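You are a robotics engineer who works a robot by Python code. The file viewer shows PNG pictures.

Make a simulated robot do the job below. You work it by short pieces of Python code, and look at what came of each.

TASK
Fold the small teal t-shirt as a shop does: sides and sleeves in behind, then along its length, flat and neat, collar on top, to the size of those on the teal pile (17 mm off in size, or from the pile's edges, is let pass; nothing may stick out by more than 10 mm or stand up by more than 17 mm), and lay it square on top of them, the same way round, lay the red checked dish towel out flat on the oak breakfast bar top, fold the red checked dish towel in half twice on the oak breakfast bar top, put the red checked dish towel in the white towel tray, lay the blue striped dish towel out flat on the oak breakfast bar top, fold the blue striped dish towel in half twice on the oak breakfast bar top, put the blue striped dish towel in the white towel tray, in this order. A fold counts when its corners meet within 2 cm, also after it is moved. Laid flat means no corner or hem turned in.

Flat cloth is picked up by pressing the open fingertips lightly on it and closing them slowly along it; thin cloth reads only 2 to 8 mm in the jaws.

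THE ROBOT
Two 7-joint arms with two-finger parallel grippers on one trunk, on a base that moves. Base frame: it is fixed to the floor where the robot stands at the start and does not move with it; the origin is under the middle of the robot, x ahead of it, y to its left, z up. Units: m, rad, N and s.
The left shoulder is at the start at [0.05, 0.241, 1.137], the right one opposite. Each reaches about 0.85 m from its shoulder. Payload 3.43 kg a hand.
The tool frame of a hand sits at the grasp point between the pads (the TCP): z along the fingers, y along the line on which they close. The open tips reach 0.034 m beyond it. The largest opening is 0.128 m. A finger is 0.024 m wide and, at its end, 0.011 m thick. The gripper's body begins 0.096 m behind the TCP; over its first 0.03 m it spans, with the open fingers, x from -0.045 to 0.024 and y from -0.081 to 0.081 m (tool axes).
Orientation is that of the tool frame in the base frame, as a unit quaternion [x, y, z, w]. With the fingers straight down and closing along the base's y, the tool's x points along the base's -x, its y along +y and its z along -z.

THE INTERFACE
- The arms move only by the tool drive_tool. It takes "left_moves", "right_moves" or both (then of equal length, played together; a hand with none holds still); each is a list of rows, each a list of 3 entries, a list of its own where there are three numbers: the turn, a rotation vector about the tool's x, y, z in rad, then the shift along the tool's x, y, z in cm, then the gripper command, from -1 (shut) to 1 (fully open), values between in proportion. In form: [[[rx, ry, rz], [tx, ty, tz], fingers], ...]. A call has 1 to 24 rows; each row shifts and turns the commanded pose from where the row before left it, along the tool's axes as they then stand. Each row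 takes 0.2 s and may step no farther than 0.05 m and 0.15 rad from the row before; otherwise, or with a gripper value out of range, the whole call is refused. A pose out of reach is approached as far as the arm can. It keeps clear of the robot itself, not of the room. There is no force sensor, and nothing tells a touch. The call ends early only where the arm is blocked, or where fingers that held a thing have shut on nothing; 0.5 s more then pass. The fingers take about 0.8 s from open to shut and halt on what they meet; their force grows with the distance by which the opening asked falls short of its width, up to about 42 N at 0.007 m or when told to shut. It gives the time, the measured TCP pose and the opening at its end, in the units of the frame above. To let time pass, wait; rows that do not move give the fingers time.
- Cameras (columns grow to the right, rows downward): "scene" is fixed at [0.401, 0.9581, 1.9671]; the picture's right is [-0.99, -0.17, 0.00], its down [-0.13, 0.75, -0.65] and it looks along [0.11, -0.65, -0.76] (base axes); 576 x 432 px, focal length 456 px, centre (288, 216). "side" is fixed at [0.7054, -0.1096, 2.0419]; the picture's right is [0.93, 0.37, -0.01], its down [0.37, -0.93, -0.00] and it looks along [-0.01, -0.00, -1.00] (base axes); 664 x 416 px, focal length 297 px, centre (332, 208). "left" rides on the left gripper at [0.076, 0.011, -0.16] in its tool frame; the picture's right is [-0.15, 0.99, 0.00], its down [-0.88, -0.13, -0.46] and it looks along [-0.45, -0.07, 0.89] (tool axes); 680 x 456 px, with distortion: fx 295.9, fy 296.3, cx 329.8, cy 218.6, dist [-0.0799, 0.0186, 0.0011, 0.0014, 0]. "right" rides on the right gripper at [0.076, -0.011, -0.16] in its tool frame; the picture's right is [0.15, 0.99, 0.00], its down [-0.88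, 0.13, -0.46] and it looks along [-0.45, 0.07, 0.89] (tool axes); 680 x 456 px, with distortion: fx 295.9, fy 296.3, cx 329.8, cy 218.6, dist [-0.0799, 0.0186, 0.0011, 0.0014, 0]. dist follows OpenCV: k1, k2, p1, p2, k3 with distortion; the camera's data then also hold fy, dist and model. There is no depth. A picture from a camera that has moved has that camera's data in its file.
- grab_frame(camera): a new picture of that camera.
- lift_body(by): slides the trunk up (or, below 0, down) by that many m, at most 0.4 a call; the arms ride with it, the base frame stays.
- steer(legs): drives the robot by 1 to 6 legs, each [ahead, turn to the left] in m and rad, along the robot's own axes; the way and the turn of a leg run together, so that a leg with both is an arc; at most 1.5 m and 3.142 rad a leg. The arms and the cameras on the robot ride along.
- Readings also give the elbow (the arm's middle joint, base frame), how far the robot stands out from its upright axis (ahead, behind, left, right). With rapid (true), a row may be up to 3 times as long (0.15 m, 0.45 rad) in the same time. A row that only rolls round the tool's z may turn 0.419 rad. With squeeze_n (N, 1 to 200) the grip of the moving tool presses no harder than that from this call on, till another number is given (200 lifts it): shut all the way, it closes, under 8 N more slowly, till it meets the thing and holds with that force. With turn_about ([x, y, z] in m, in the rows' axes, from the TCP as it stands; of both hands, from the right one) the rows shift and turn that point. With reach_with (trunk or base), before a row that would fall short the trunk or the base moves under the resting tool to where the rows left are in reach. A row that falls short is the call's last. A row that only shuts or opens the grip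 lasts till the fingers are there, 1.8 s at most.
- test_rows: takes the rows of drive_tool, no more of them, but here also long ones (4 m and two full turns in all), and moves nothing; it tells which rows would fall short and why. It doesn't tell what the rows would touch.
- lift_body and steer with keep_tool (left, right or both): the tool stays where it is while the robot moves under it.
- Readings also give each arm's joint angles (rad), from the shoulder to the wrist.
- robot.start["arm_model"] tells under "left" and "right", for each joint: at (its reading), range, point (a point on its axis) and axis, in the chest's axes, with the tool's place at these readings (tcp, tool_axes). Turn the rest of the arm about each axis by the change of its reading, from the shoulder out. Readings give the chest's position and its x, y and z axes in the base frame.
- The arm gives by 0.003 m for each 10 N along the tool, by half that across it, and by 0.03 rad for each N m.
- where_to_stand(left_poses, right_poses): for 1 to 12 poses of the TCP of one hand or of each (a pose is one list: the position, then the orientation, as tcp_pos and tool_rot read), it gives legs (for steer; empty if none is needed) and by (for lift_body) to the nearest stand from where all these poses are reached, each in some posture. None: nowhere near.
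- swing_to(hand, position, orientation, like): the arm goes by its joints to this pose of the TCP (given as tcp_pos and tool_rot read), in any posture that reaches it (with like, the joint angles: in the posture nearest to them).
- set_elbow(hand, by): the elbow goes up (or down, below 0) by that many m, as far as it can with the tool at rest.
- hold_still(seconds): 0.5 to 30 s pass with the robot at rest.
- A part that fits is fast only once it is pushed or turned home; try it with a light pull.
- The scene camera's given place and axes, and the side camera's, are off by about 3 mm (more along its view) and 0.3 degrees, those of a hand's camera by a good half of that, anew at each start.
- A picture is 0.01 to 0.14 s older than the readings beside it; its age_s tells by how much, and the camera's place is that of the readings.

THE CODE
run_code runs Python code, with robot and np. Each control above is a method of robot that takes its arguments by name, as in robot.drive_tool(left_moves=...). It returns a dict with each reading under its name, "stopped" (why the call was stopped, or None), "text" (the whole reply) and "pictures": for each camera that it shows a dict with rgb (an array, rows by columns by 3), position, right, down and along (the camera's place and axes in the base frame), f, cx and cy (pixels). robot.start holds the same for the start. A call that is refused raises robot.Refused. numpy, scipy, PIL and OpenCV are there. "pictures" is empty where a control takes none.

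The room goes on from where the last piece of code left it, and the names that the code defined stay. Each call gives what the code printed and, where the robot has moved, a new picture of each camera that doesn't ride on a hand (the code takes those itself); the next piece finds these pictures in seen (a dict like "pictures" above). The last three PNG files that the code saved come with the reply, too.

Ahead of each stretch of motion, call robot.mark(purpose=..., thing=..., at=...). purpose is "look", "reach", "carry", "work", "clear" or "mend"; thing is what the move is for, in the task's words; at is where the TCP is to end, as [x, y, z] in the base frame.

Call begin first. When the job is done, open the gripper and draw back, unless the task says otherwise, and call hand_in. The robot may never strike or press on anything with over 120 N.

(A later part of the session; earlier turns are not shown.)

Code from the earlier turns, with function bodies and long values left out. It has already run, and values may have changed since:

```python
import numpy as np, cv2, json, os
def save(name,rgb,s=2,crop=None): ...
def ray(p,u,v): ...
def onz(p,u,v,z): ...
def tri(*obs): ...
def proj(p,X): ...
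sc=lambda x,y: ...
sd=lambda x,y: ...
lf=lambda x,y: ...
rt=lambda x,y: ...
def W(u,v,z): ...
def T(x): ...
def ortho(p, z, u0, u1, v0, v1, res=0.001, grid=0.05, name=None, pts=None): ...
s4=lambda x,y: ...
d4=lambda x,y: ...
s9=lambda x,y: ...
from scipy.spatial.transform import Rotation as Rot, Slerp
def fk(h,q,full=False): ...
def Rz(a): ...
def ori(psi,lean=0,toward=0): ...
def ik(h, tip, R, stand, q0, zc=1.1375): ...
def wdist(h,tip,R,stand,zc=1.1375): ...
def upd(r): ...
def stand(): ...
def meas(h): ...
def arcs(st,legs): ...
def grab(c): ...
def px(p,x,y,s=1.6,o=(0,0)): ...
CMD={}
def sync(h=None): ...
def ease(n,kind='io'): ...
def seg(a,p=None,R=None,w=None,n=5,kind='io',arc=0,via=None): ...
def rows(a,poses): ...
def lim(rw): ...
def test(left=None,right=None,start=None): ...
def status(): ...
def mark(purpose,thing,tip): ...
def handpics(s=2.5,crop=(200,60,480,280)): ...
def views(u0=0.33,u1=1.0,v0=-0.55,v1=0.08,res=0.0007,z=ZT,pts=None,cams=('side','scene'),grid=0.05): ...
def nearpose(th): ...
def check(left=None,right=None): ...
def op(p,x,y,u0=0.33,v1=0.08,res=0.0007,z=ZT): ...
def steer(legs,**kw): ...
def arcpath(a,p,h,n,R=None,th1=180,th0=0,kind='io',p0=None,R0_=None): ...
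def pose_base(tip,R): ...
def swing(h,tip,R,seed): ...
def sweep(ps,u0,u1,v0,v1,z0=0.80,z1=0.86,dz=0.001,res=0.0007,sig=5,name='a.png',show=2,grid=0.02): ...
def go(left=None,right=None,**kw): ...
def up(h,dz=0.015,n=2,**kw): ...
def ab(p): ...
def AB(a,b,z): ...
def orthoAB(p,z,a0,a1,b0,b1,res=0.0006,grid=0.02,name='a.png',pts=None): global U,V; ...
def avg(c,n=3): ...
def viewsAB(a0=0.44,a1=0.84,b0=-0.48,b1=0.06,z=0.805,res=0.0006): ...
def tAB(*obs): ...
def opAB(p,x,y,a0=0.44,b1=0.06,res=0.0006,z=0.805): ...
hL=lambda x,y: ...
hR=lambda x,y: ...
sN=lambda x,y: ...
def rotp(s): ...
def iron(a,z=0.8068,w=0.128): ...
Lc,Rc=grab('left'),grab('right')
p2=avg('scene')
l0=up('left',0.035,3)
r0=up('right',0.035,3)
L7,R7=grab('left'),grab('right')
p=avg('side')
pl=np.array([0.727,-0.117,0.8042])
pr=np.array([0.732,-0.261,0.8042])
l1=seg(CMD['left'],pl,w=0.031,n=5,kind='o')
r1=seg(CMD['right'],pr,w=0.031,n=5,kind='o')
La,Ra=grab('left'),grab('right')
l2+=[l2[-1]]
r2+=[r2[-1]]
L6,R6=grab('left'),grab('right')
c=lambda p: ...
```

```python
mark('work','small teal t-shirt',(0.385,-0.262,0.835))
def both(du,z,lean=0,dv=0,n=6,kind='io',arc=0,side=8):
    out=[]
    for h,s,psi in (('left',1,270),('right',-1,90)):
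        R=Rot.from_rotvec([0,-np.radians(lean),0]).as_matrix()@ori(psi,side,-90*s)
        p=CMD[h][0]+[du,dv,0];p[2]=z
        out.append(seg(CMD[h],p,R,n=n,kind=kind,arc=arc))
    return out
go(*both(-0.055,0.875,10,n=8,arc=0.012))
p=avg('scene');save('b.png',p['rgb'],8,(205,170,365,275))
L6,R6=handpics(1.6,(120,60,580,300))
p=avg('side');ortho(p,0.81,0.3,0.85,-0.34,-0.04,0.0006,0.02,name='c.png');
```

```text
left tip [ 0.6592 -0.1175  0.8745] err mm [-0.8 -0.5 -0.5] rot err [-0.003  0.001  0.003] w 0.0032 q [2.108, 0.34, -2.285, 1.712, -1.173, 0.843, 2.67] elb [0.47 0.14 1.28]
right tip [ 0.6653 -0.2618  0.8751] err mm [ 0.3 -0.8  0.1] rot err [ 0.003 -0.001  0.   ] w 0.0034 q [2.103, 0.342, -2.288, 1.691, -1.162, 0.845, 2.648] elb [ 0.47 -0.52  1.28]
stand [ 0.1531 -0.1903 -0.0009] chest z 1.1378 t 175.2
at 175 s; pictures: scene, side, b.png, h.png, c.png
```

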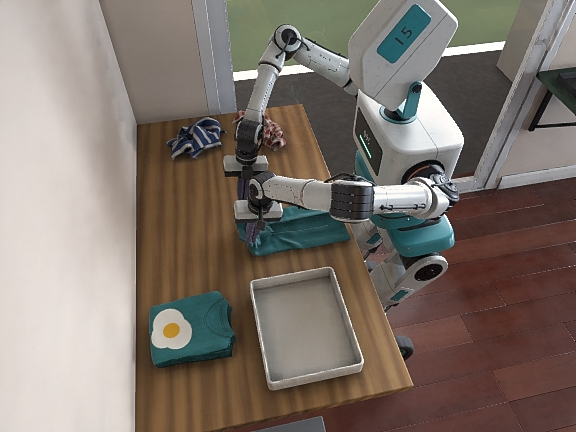

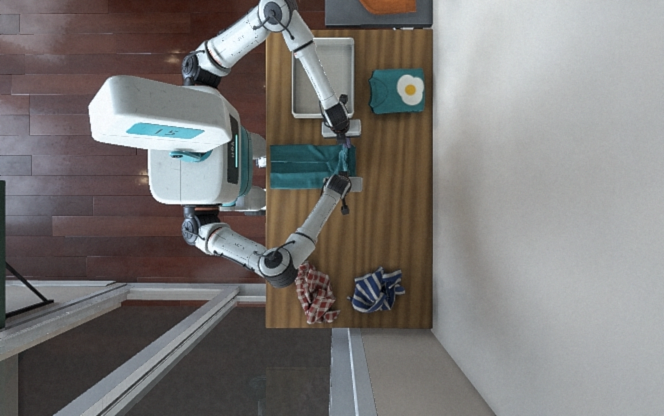

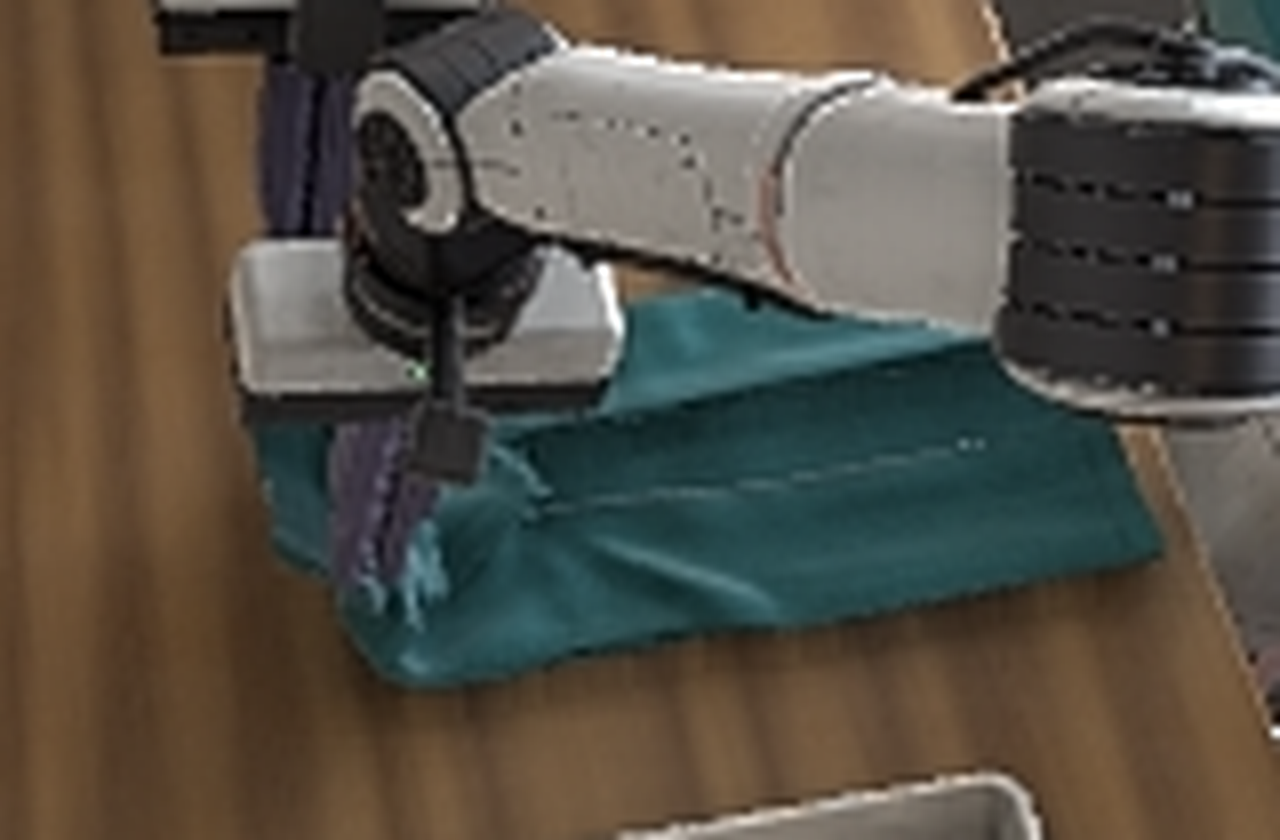

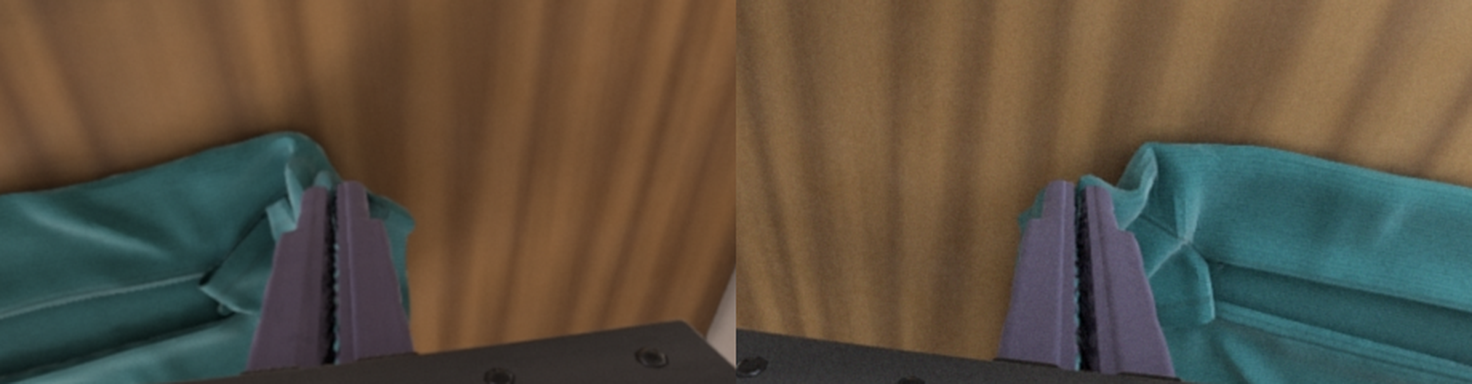

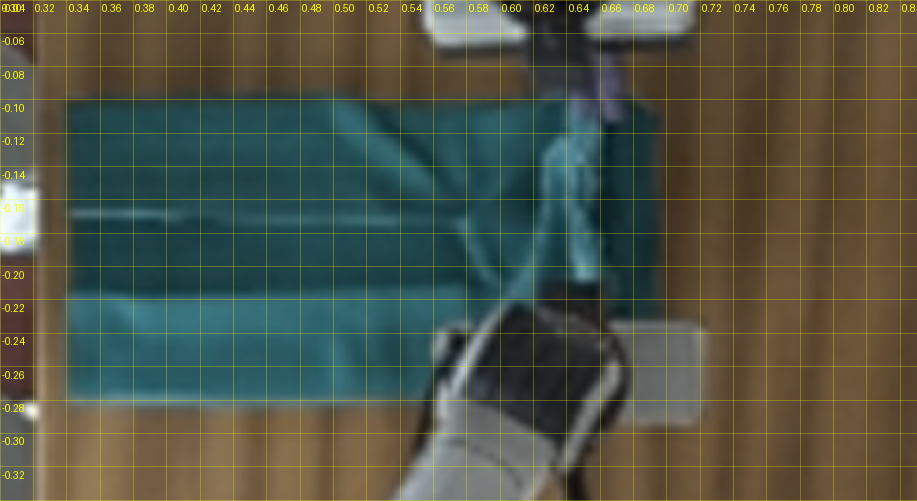

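```python
go(*both(-0.04,0.905,18,n=4,kind='i'),quiet=True)
steer([[-0.17,0]])
status()
p=avg('scene');save('b.png',p['rgb'],8,(235,160,395,275))
L6,R6=handpics(1.6,(120,60,580,300))
p=avg('side');ortho(p,0.81,0.25,0.7,-0.34,-0.04,0.0006,0.02,name='c.png');
```

```text
left tip [ 0.4502 -0.1156  0.9046] err mm [0. 0. 0.] rot err [0. 0. 0.] w 0.0032 q [2.325, 0.337, -2.365, 2.016, -1.365, 0.703, 2.991] elb [0.26 0.14 1.33]
right tip [ 0.4569 -0.2598  0.9047] err mm [0. 0. 0.] rot err [0. 0. 0.] w 0.0034 q [2.32, 0.335, -2.37, 1.993, -1.347, 0.705, 2.962] elb [ 0.26 -0.52  1.33]
stand [-0.0189 -0.1895 -0.0019] chest z 1.1387 t 178.5
at 179 s; pictures: scene, side, b.png, h.png, c.png
```

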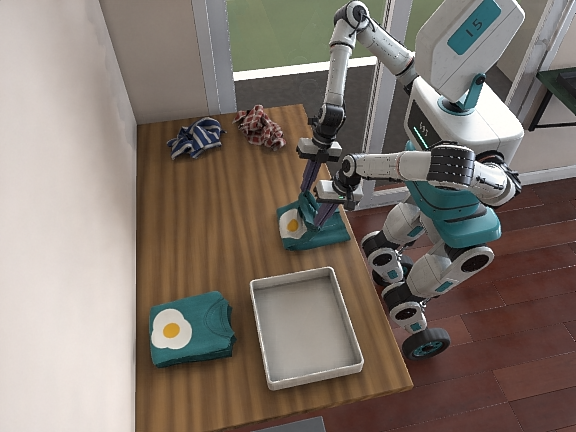

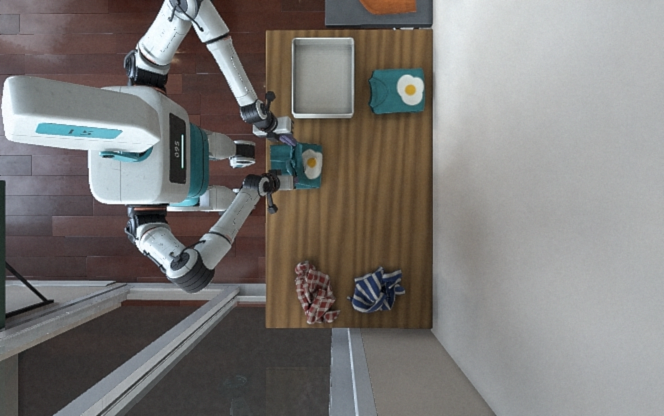

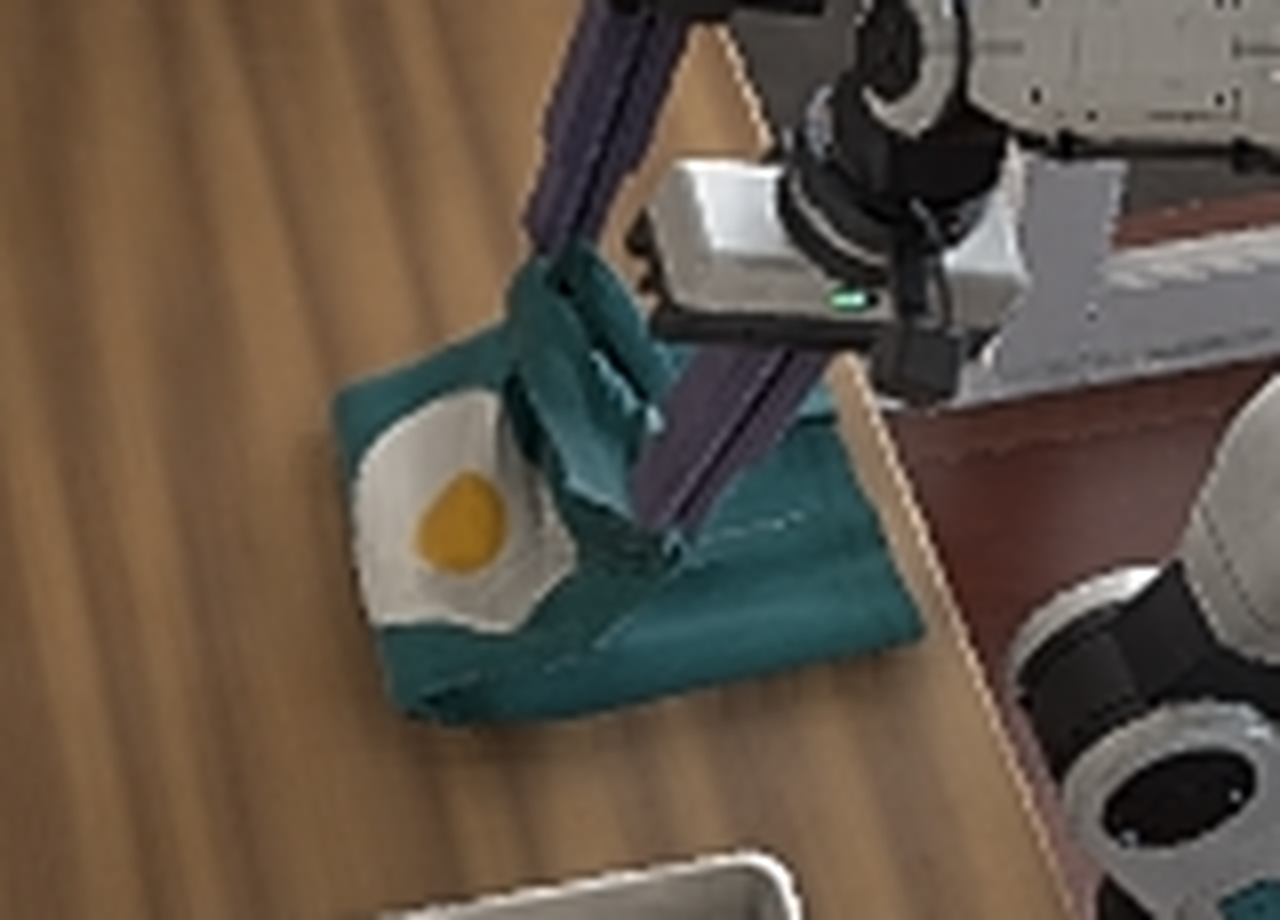

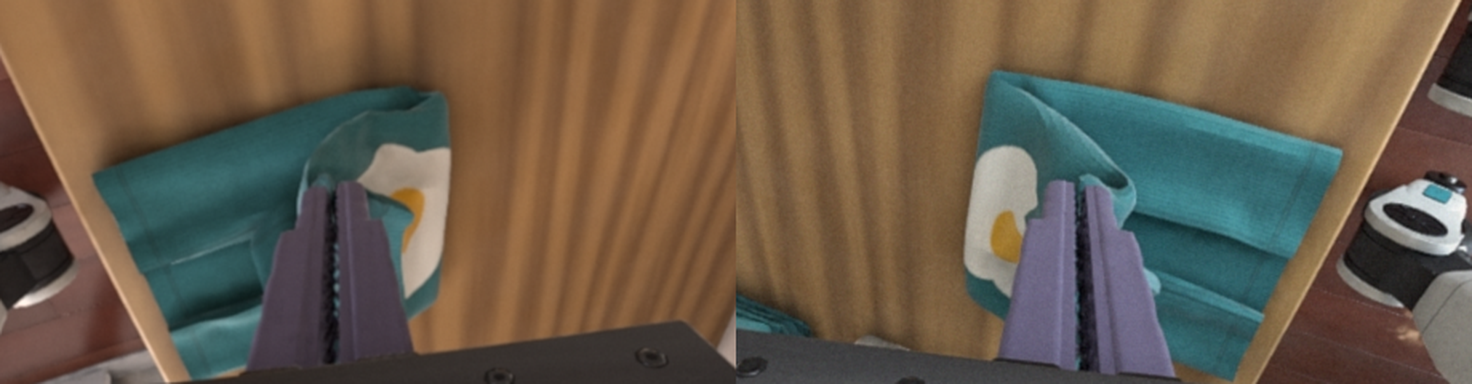

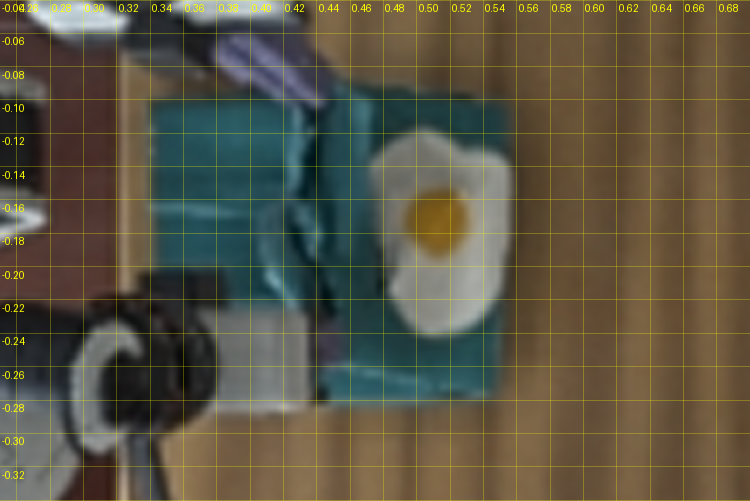

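```python
def Rlean(h,lean,side=8):
    s,psi=(1,270) if h=='left' else (-1,90)
    return Rot.from_rotvec([0,-np.radians(lean),0]).as_matrix()@ori(psi,side,-90*s)
for ln in (30,22,15):
    lp=seg(CMD['left'],(0.384,-0.118,0.850),Rlean('left',ln,2),n=8,arc=0.012);rp=seg(CMD['right'],(0.384,-0.263,0.850),Rlean('right',ln,2),n=8,arc=0.012)
    t=check(lp,rp);print(ln,t)
    if 'every' in t: break
go(lp,rp)
p=avg('scene');save('b.png',p['rgb'],8,(255,170,395,275))
L6,R6=handpics(1.6,(120,60,580,300))
p=avg('side');ortho(p,0.82,0.25,0.7,-0.34,-0.04,0.0006,0.02,name='c.png');
```

```text
30 left hand would fall short: row 2, 3, 4, 5, 6, 7, 8 (row 2: joint 3, 7 at its end (1 is at the shoulder); short by 0.003 m and 0.017 rad; another posture of the arm reaches the last pose; with reach_with the robot looks for a place from which the rows are in reach)
22 left hand would fall short: row 3, 4, 5, 6, 7, 8 (row 3: joint 3, 7 at its end (1 is at the shoulder); short by 0.005 m and 0.017 rad; another posture of the arm reaches the last pose; with reach_with the robot looks for a place from which the rows are in reach)
15 left hand would fall short: row 6, 7 (row 6: joint 3, 7 at its end (1 is at the shoulder); short by 0.016 m and 0.017 rad; another posture of the arm reaches the last pose; with reach_with the robot looks for a place from which the rows are in reach)
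Traceback (most recent call last):
  File "code61", line 9, in <module>
    go(lp,rp)
    ~~^^^^^^^
  File "code45", line 14, in go
    return _go(out.get('left'),out.get('right'),**kw)
  File "code16", line 14, in go
    if 'every row is in reach' not in t: raise RuntimeError('not run: '+t)
                                         ^^^^^^^^^^^^^^^^^^^^^^^^^^^^^^^^^
RuntimeError: not run: left hand would fall short: row 6, 7 (row 6: joint 3, 7 at its end (1 is at the shoulder); short by 0.016 m and 0.017 rad; another posture of the arm reaches the last pose; with reach_with the robot looks for a place from which the rows are in reach)
at 179 s; pictures: scene, side
```

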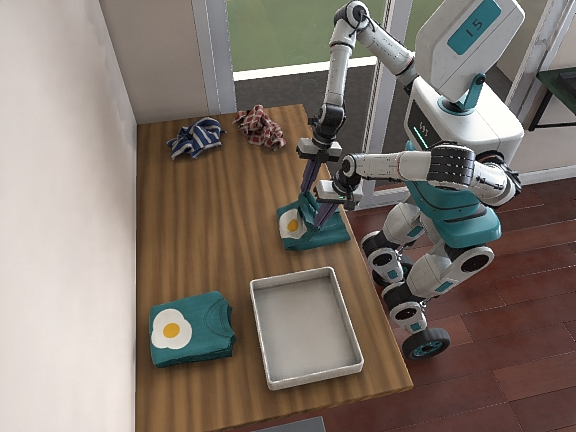

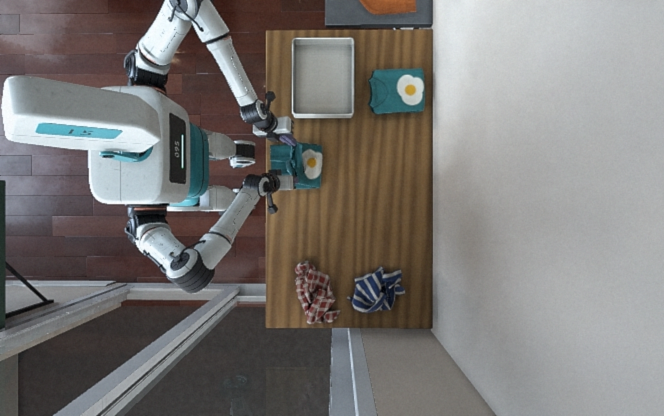

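```python
lp=seg(CMD['left'],(0.450,-0.119,0.868),Rlean('left',20,6),n=4);rp=seg(CMD['right'],(0.450,-0.263,0.868),Rlean('right',20,6),n=4)
go(lp,rp,quiet=True)
steer([[-0.062,0]])
status()
p=avg('scene');save('b.png',p['rgb'],8,(255,170,395,275))
L6,R6=handpics(1.6,(120,60,580,300))
p=avg('side');ortho(p,0.82,0.25,0.7,-0.34,-0.04,0.0006,0.02,name='c.png');
```

```text
Traceback (most recent call last):
  File "code62", line 3, in <module>
    go(lp,rp,quiet=True)
    ~~^^^^^^^^^^^^^^^^^^
  File "code45", line 14, in go
    return _go(out.get('left'),out.get('right'),**kw)
  File "code16", line 14, in go
    if 'every row is in reach' not in t: raise RuntimeError('not run: '+t)
                                         ^^^^^^^^^^^^^^^^^^^^^^^^^^^^^^^^^
RuntimeError: not run: left hand would fall short: row 3, 4 (row 3: joint 3, 7 at its end (1 is at the shoulder); short by 0.008 m and 0.017 rad; another posture of the arm reaches the last pose; with reach_with the robot looks for a place from which the rows are in reach)
at 179 s; pictures: scene, side
```

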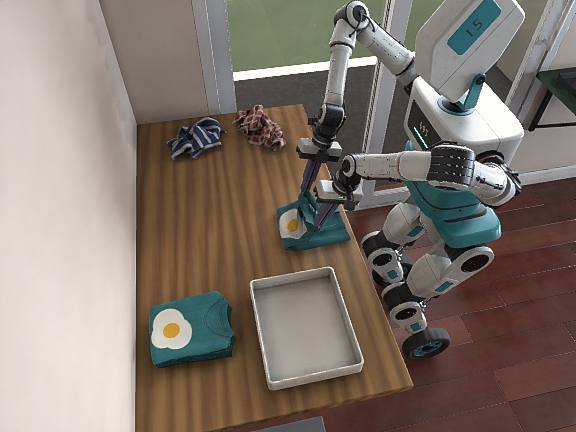

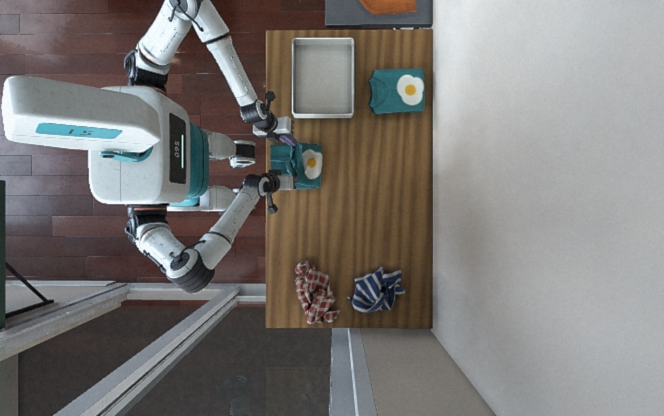

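```python
for ln in (17,15,12):
    lp=seg(CMD['left'],(0.452,-0.119,0.868),Rlean('left',ln,8),n=4);rp=seg(CMD['right'],(0.452,-0.263,0.868),Rlean('right',ln,8),n=4)
    t=check(lp,rp);print(ln,t[:60])
    if 'every' in t: break
go(lp,rp,quiet=True)
steer([[-0.064,0]])
status()
p=avg('scene');save('b.png',p['rgb'],8,(255,170,395,275))
L6,R6=handpics(1.6,(120,60,580,300))
p=avg('side');ortho(p,0.82,0.25,0.7,-0.34,-0.04,0.0006,0.02,name='c.png');
```

```text
17 every row is in reach
left tip [ 0.3891 -0.1196  0.8682] err mm [0. 0. 0.] rot err [0. 0. 0.] w 0.0032 q [2.337, 0.183, -2.52, 1.995, -1.332, 0.503, 3.011] elb [0.2  0.1  1.34]
right tip [ 0.3889 -0.2628  0.8683] err mm [0. 0. 0.] rot err [0. 0. 0.] w 0.0034 q [2.334, 0.216, -2.519, 2.007, -1.351, 0.518, 3.014] elb [ 0.21 -0.48  1.34]
stand [-0.0785 -0.1899  0.0031] chest z 1.1383 t 181.1
at 181 s; pictures: scene, side, b.png, h.png, c.png
```

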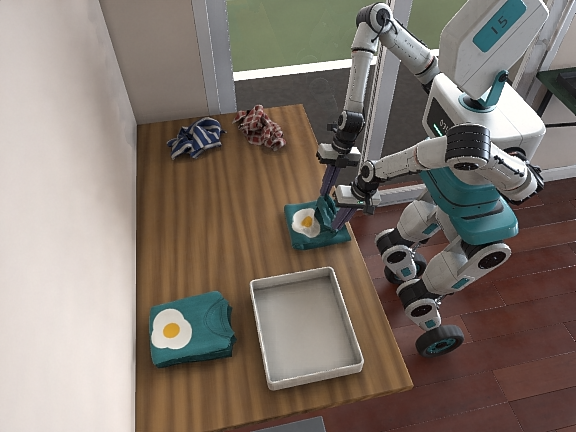

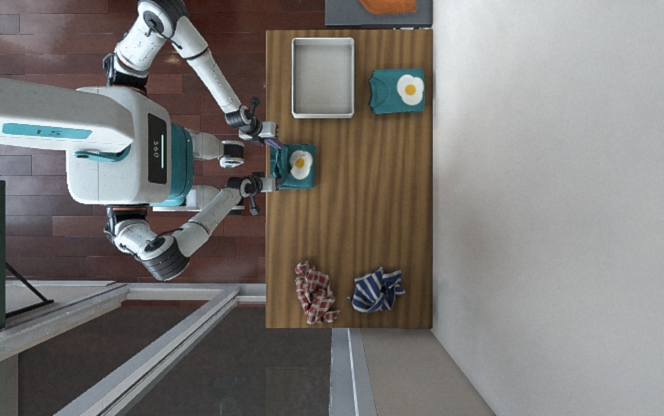

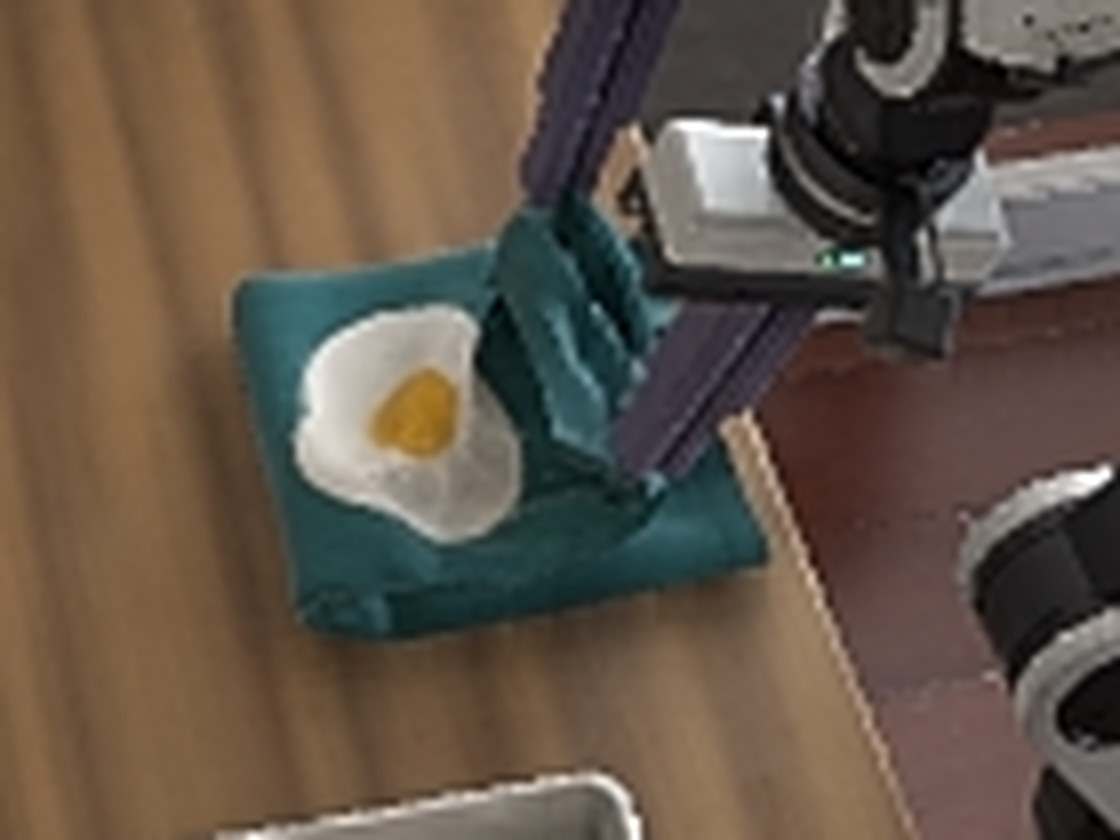

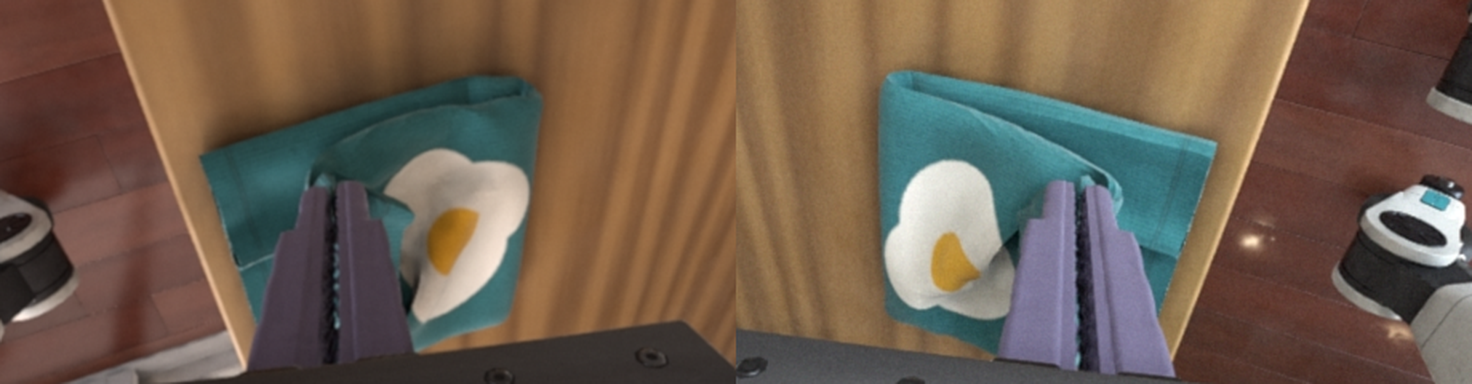

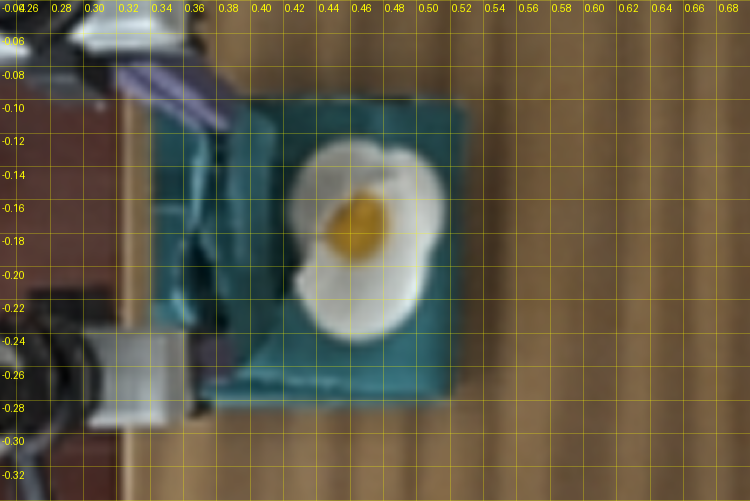

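```python
mark('mend','small teal t-shirt',(0.42,-0.262,0.868))
lp=seg(CMD['left'],(0.545,-0.118,0.962),Rlean('left',15,8),n=10,arc=0.025);rp=seg(CMD['right'],(0.545,-0.262,0.962),Rlean('right',15,8),n=10,arc=0.025)
go(lp,rp)
L6,R6=handpics(1.6,(120,60,580,300))
p=avg('scene');save('b.png',p['rgb'],8,(245,160,395,275))
p=avg('side');ortho(p,0.82,0.25,0.7,-0.34,-0.04,0.0006,0.02,name='c.png');
```

```text
left tip [ 0.5438 -0.1183  0.9615] err mm [-1.2 -0.3 -0.5] rot err [-0.003  0.001 -0.001] w 0.0032 q [2.07, 0.222, -2.192, 1.19, -0.993, 1.061, 2.311] elb [0.25 0.11 1.27]
right tip [ 0.5438 -0.2622  0.9622] err mm [-1.2 -0.2  0.2] rot err [ 0.001 -0.003  0.002] w 0.0034 q [2.079, 0.243, -2.196, 1.215, -1.004, 1.052, 2.32] elb [ 0.25 -0.49  1.28]
stand [-0.0789 -0.1899  0.0031] chest z 1.1379 t 183.8
at 184 s; pictures: scene, side, h.png, b.png, c.png
```

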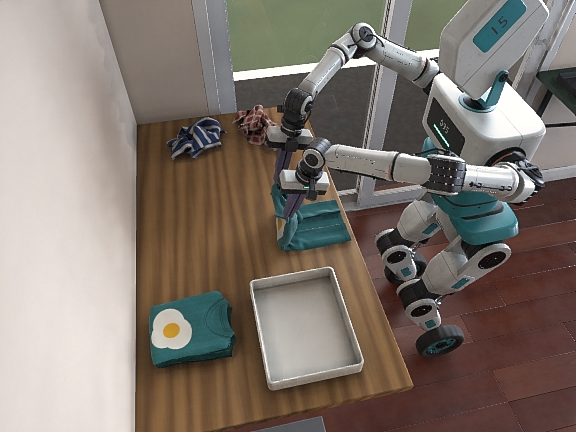

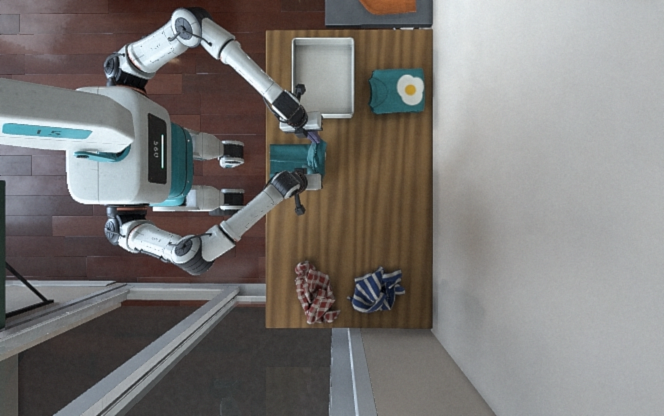

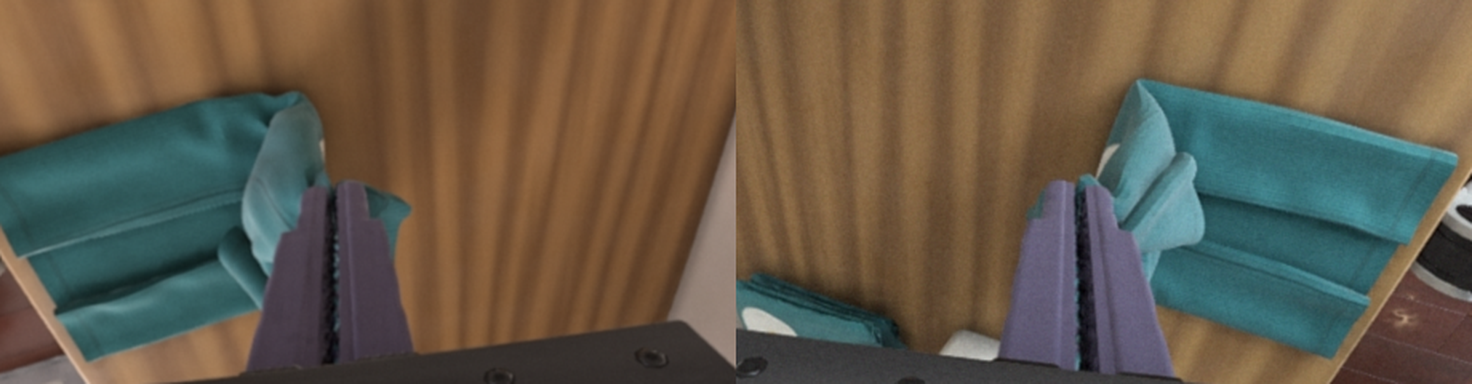

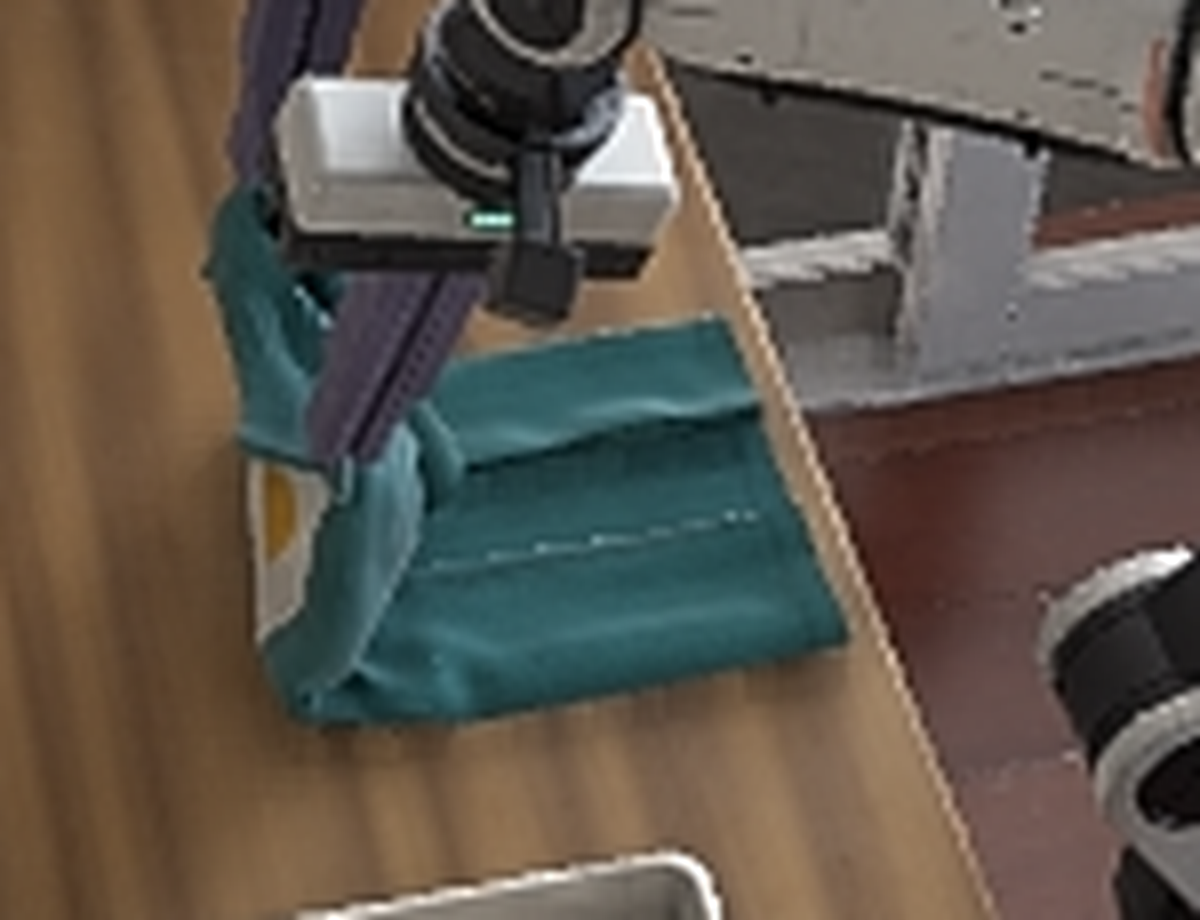

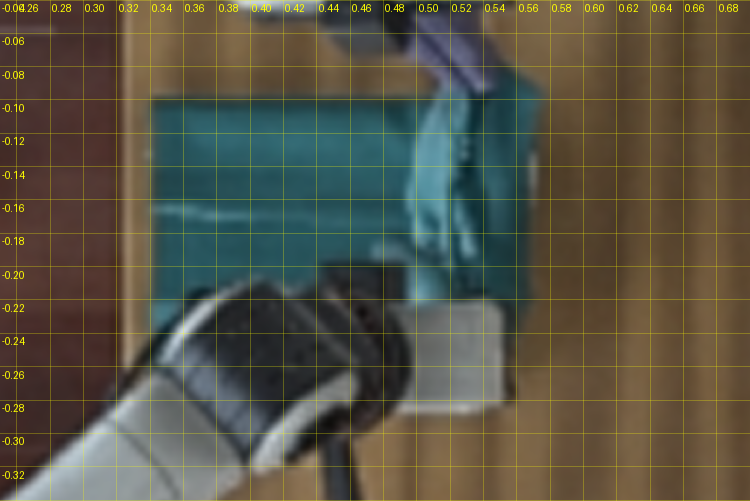

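```python
save('a.png',R6['rgb'],7,(320,100,460,270))
save('b.png',L6['rgb'],7,(230,100,400,270))
```

```text
at 184 s; pictures: a.png, b.png
```

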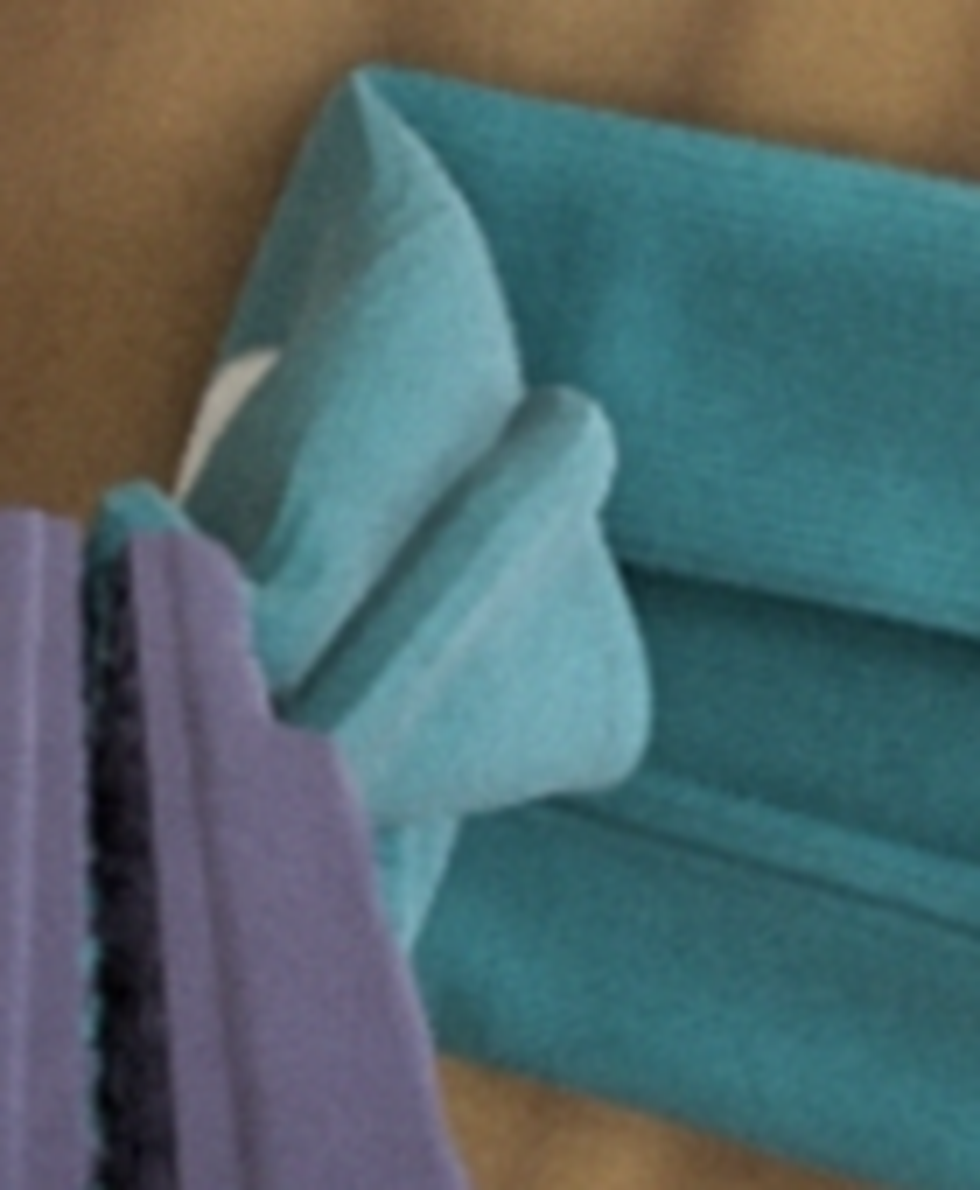

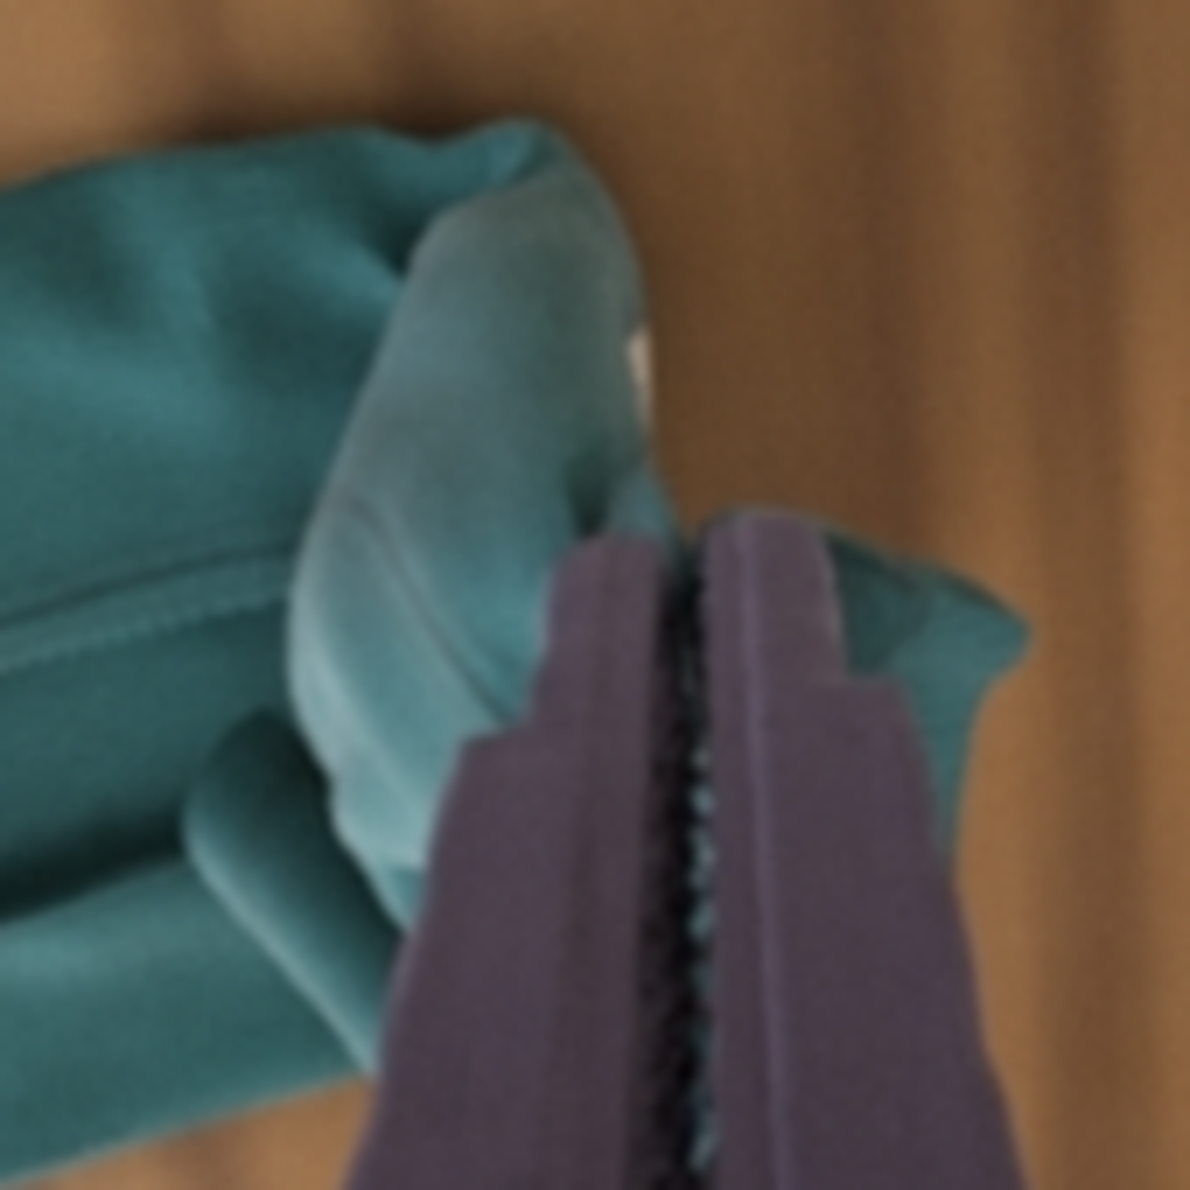

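```python
mark('mend','small teal t-shirt',(0.72,-0.262,0.815))
lp=seg(CMD['left'],(0.565,-0.119,0.935),Rlean('left',12,8),n=3,kind='i');rp=seg(CMD['right'],(0.565,-0.263,0.935),Rlean('right',12,8),n=3,kind='i')
go(lp,rp,quiet=True)
steer([[0.105,0]])
lp=seg(CMD['left'],(0.728,-0.119,0.816),Rlean('left',22,8),n=8,arc=0.02);rp=seg(CMD['right'],(0.733,-0.263,0.816),Rlean('right',22,8),n=8,arc=0.02)
go(lp,rp)
L6,R6=handpics(1.6,(60,60,620,300))
p=avg('scene');save('b.png',p['rgb'],8,(205,170,365,275))
p=avg('side');ortho(p,0.81,0.3,0.85,-0.34,-0.04,0.0006,0.02,name='c.png');
```

```text
left tip [ 0.7277 -0.1193  0.8163] err mm [-0.3 -0.3  0.3] rot err [0.004 0.001 0.001] w 0.0032 q [1.686, 0.089, -2.206, 0.841, -1.178, 0.819, 2.227] elb [0.39 0.07 1.16]
right tip [ 0.7325 -0.2627  0.8161] err mm [-0.5  0.3  0.1] rot err [-0.003 -0.004  0.004] w 0.0032 q [1.682, 0.113, -2.201, 0.846, -1.189, 0.812, 2.22] elb [ 0.39 -0.45  1.16]
stand [ 0.028  -0.1908  0.0061] chest z 1.1386 t 190.2
at 190 s; pictures: scene, side, h.png, b.png, c.png
```

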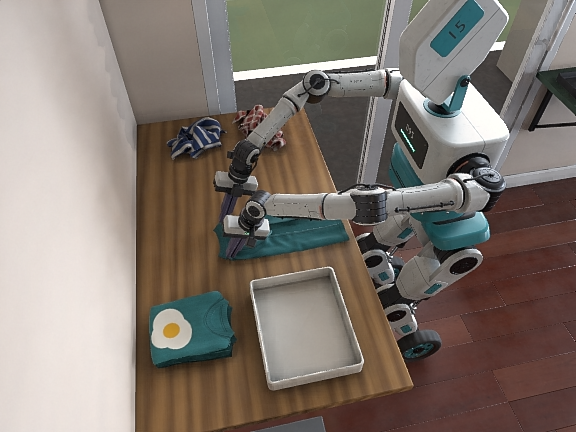

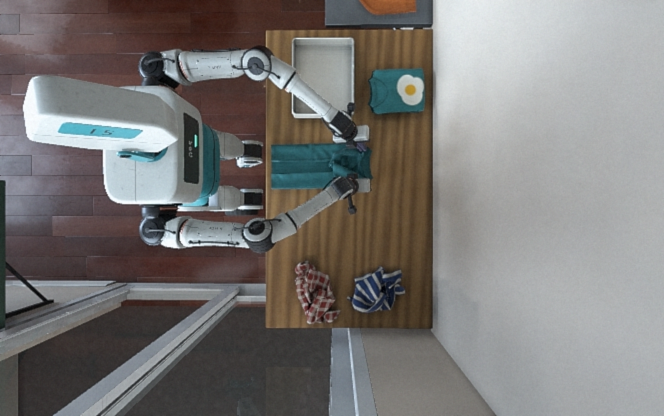

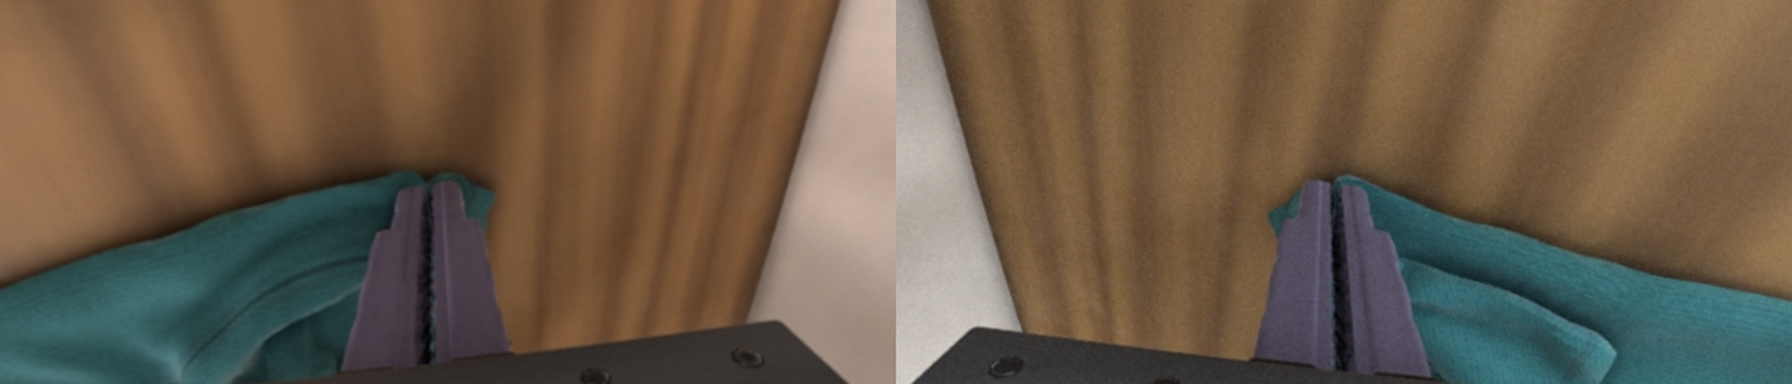

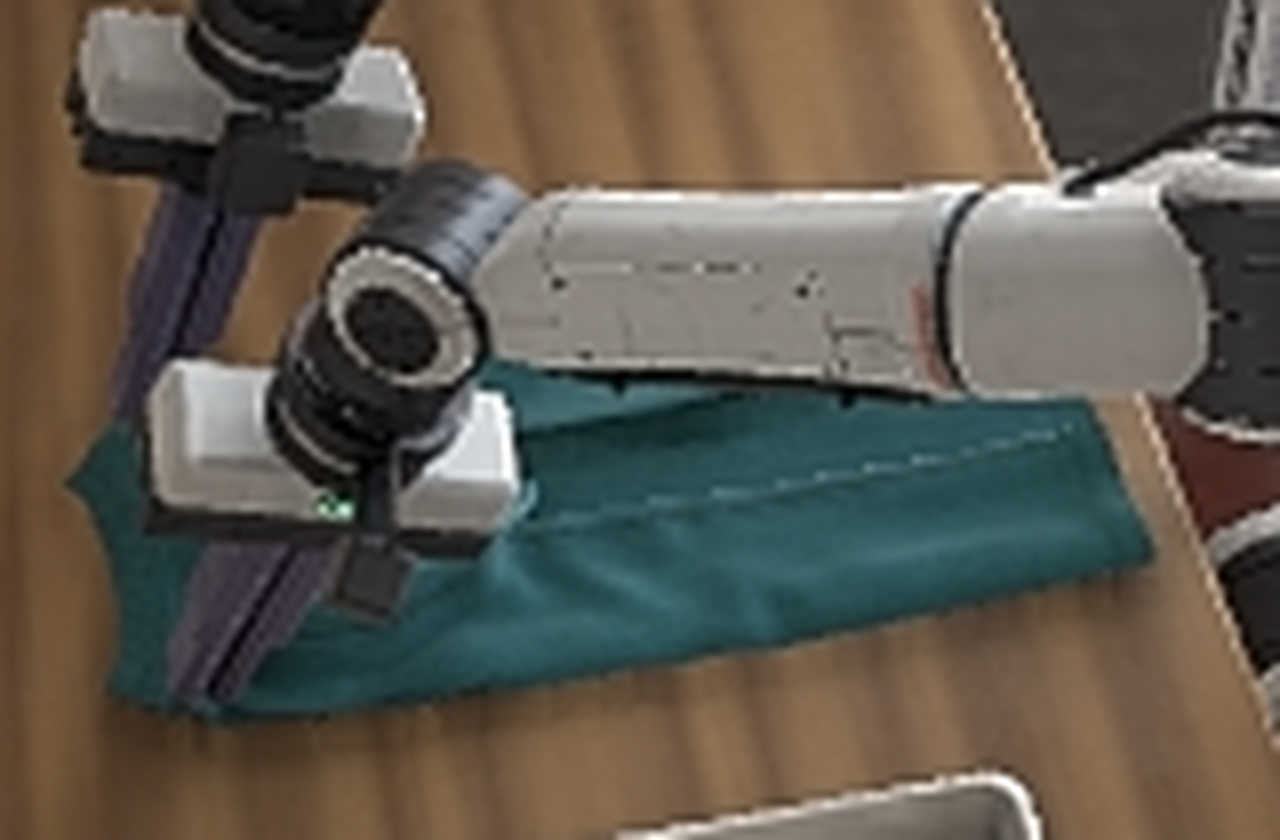

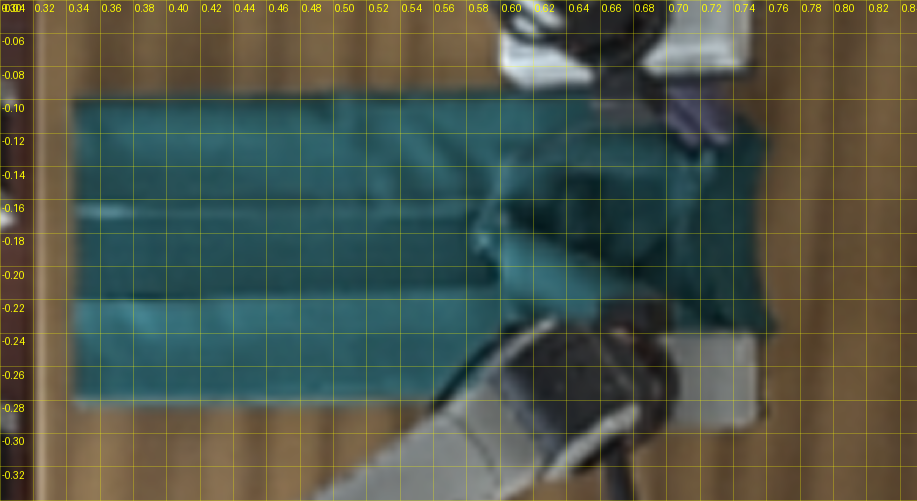

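```python
l1=seg(CMD['left'],CMD['left'][0]+[0.012,0,0.002],w=0.03,n=3,kind='l');r1=seg(CMD['right'],CMD['right'][0]+[0.012,0,0.002],w=0.03,n=3,kind='l')
l1+=[l1[-1]];r1+=[r1[-1]]
l2=seg(l1[-1],(0.725,-0.11,0.87),n=3,kind='i');r2=seg(r1[-1],(0.73,-0.27,0.87),n=3,kind='i')
l3=seg(l2[-1],(0.66,-0.08,0.90),Rlean('left',15,12),n=4,kind='o');r3=seg(r2[-1],(0.66,-0.29,0.90),Rlean('right',15,12),n=4,kind='o')
go(l1+l2+l3,r1+r2+r3)
L7,R7=handpics(2.2,(140,100,520,310))
p=avg('scene');save('b.png',p['rgb'],10,(205,190,305,275))
p3=avg('side');ortho(p3,0.81,0.5,0.82,-0.32,-0.06,0.0004,0.02,name='c.png');
```

```text
left tip [ 0.659  -0.0798  0.9006] err mm [-1.   0.2  0.6] rot err [ 0.007 -0.001  0.002] w 0.0302 q [1.927, 0.363, -2.15, 1.239, -1.107, 0.955, 2.251] elb [0.36 0.15 1.23]
right tip [ 0.6601 -0.29    0.9004] err mm [ 0.1 -0.   0.4] rot err [ 0.002  0.001 -0.003] w 0.0302 q [1.922, 0.367, -2.142, 1.241, -1.114, 0.955, 2.267] elb [ 0.36 -0.52  1.23]
stand [ 0.028  -0.1908  0.0061] chest z 1.1386 t 193.0
at 193 s; pictures: scene, side, h.png, b.png, c.png
```

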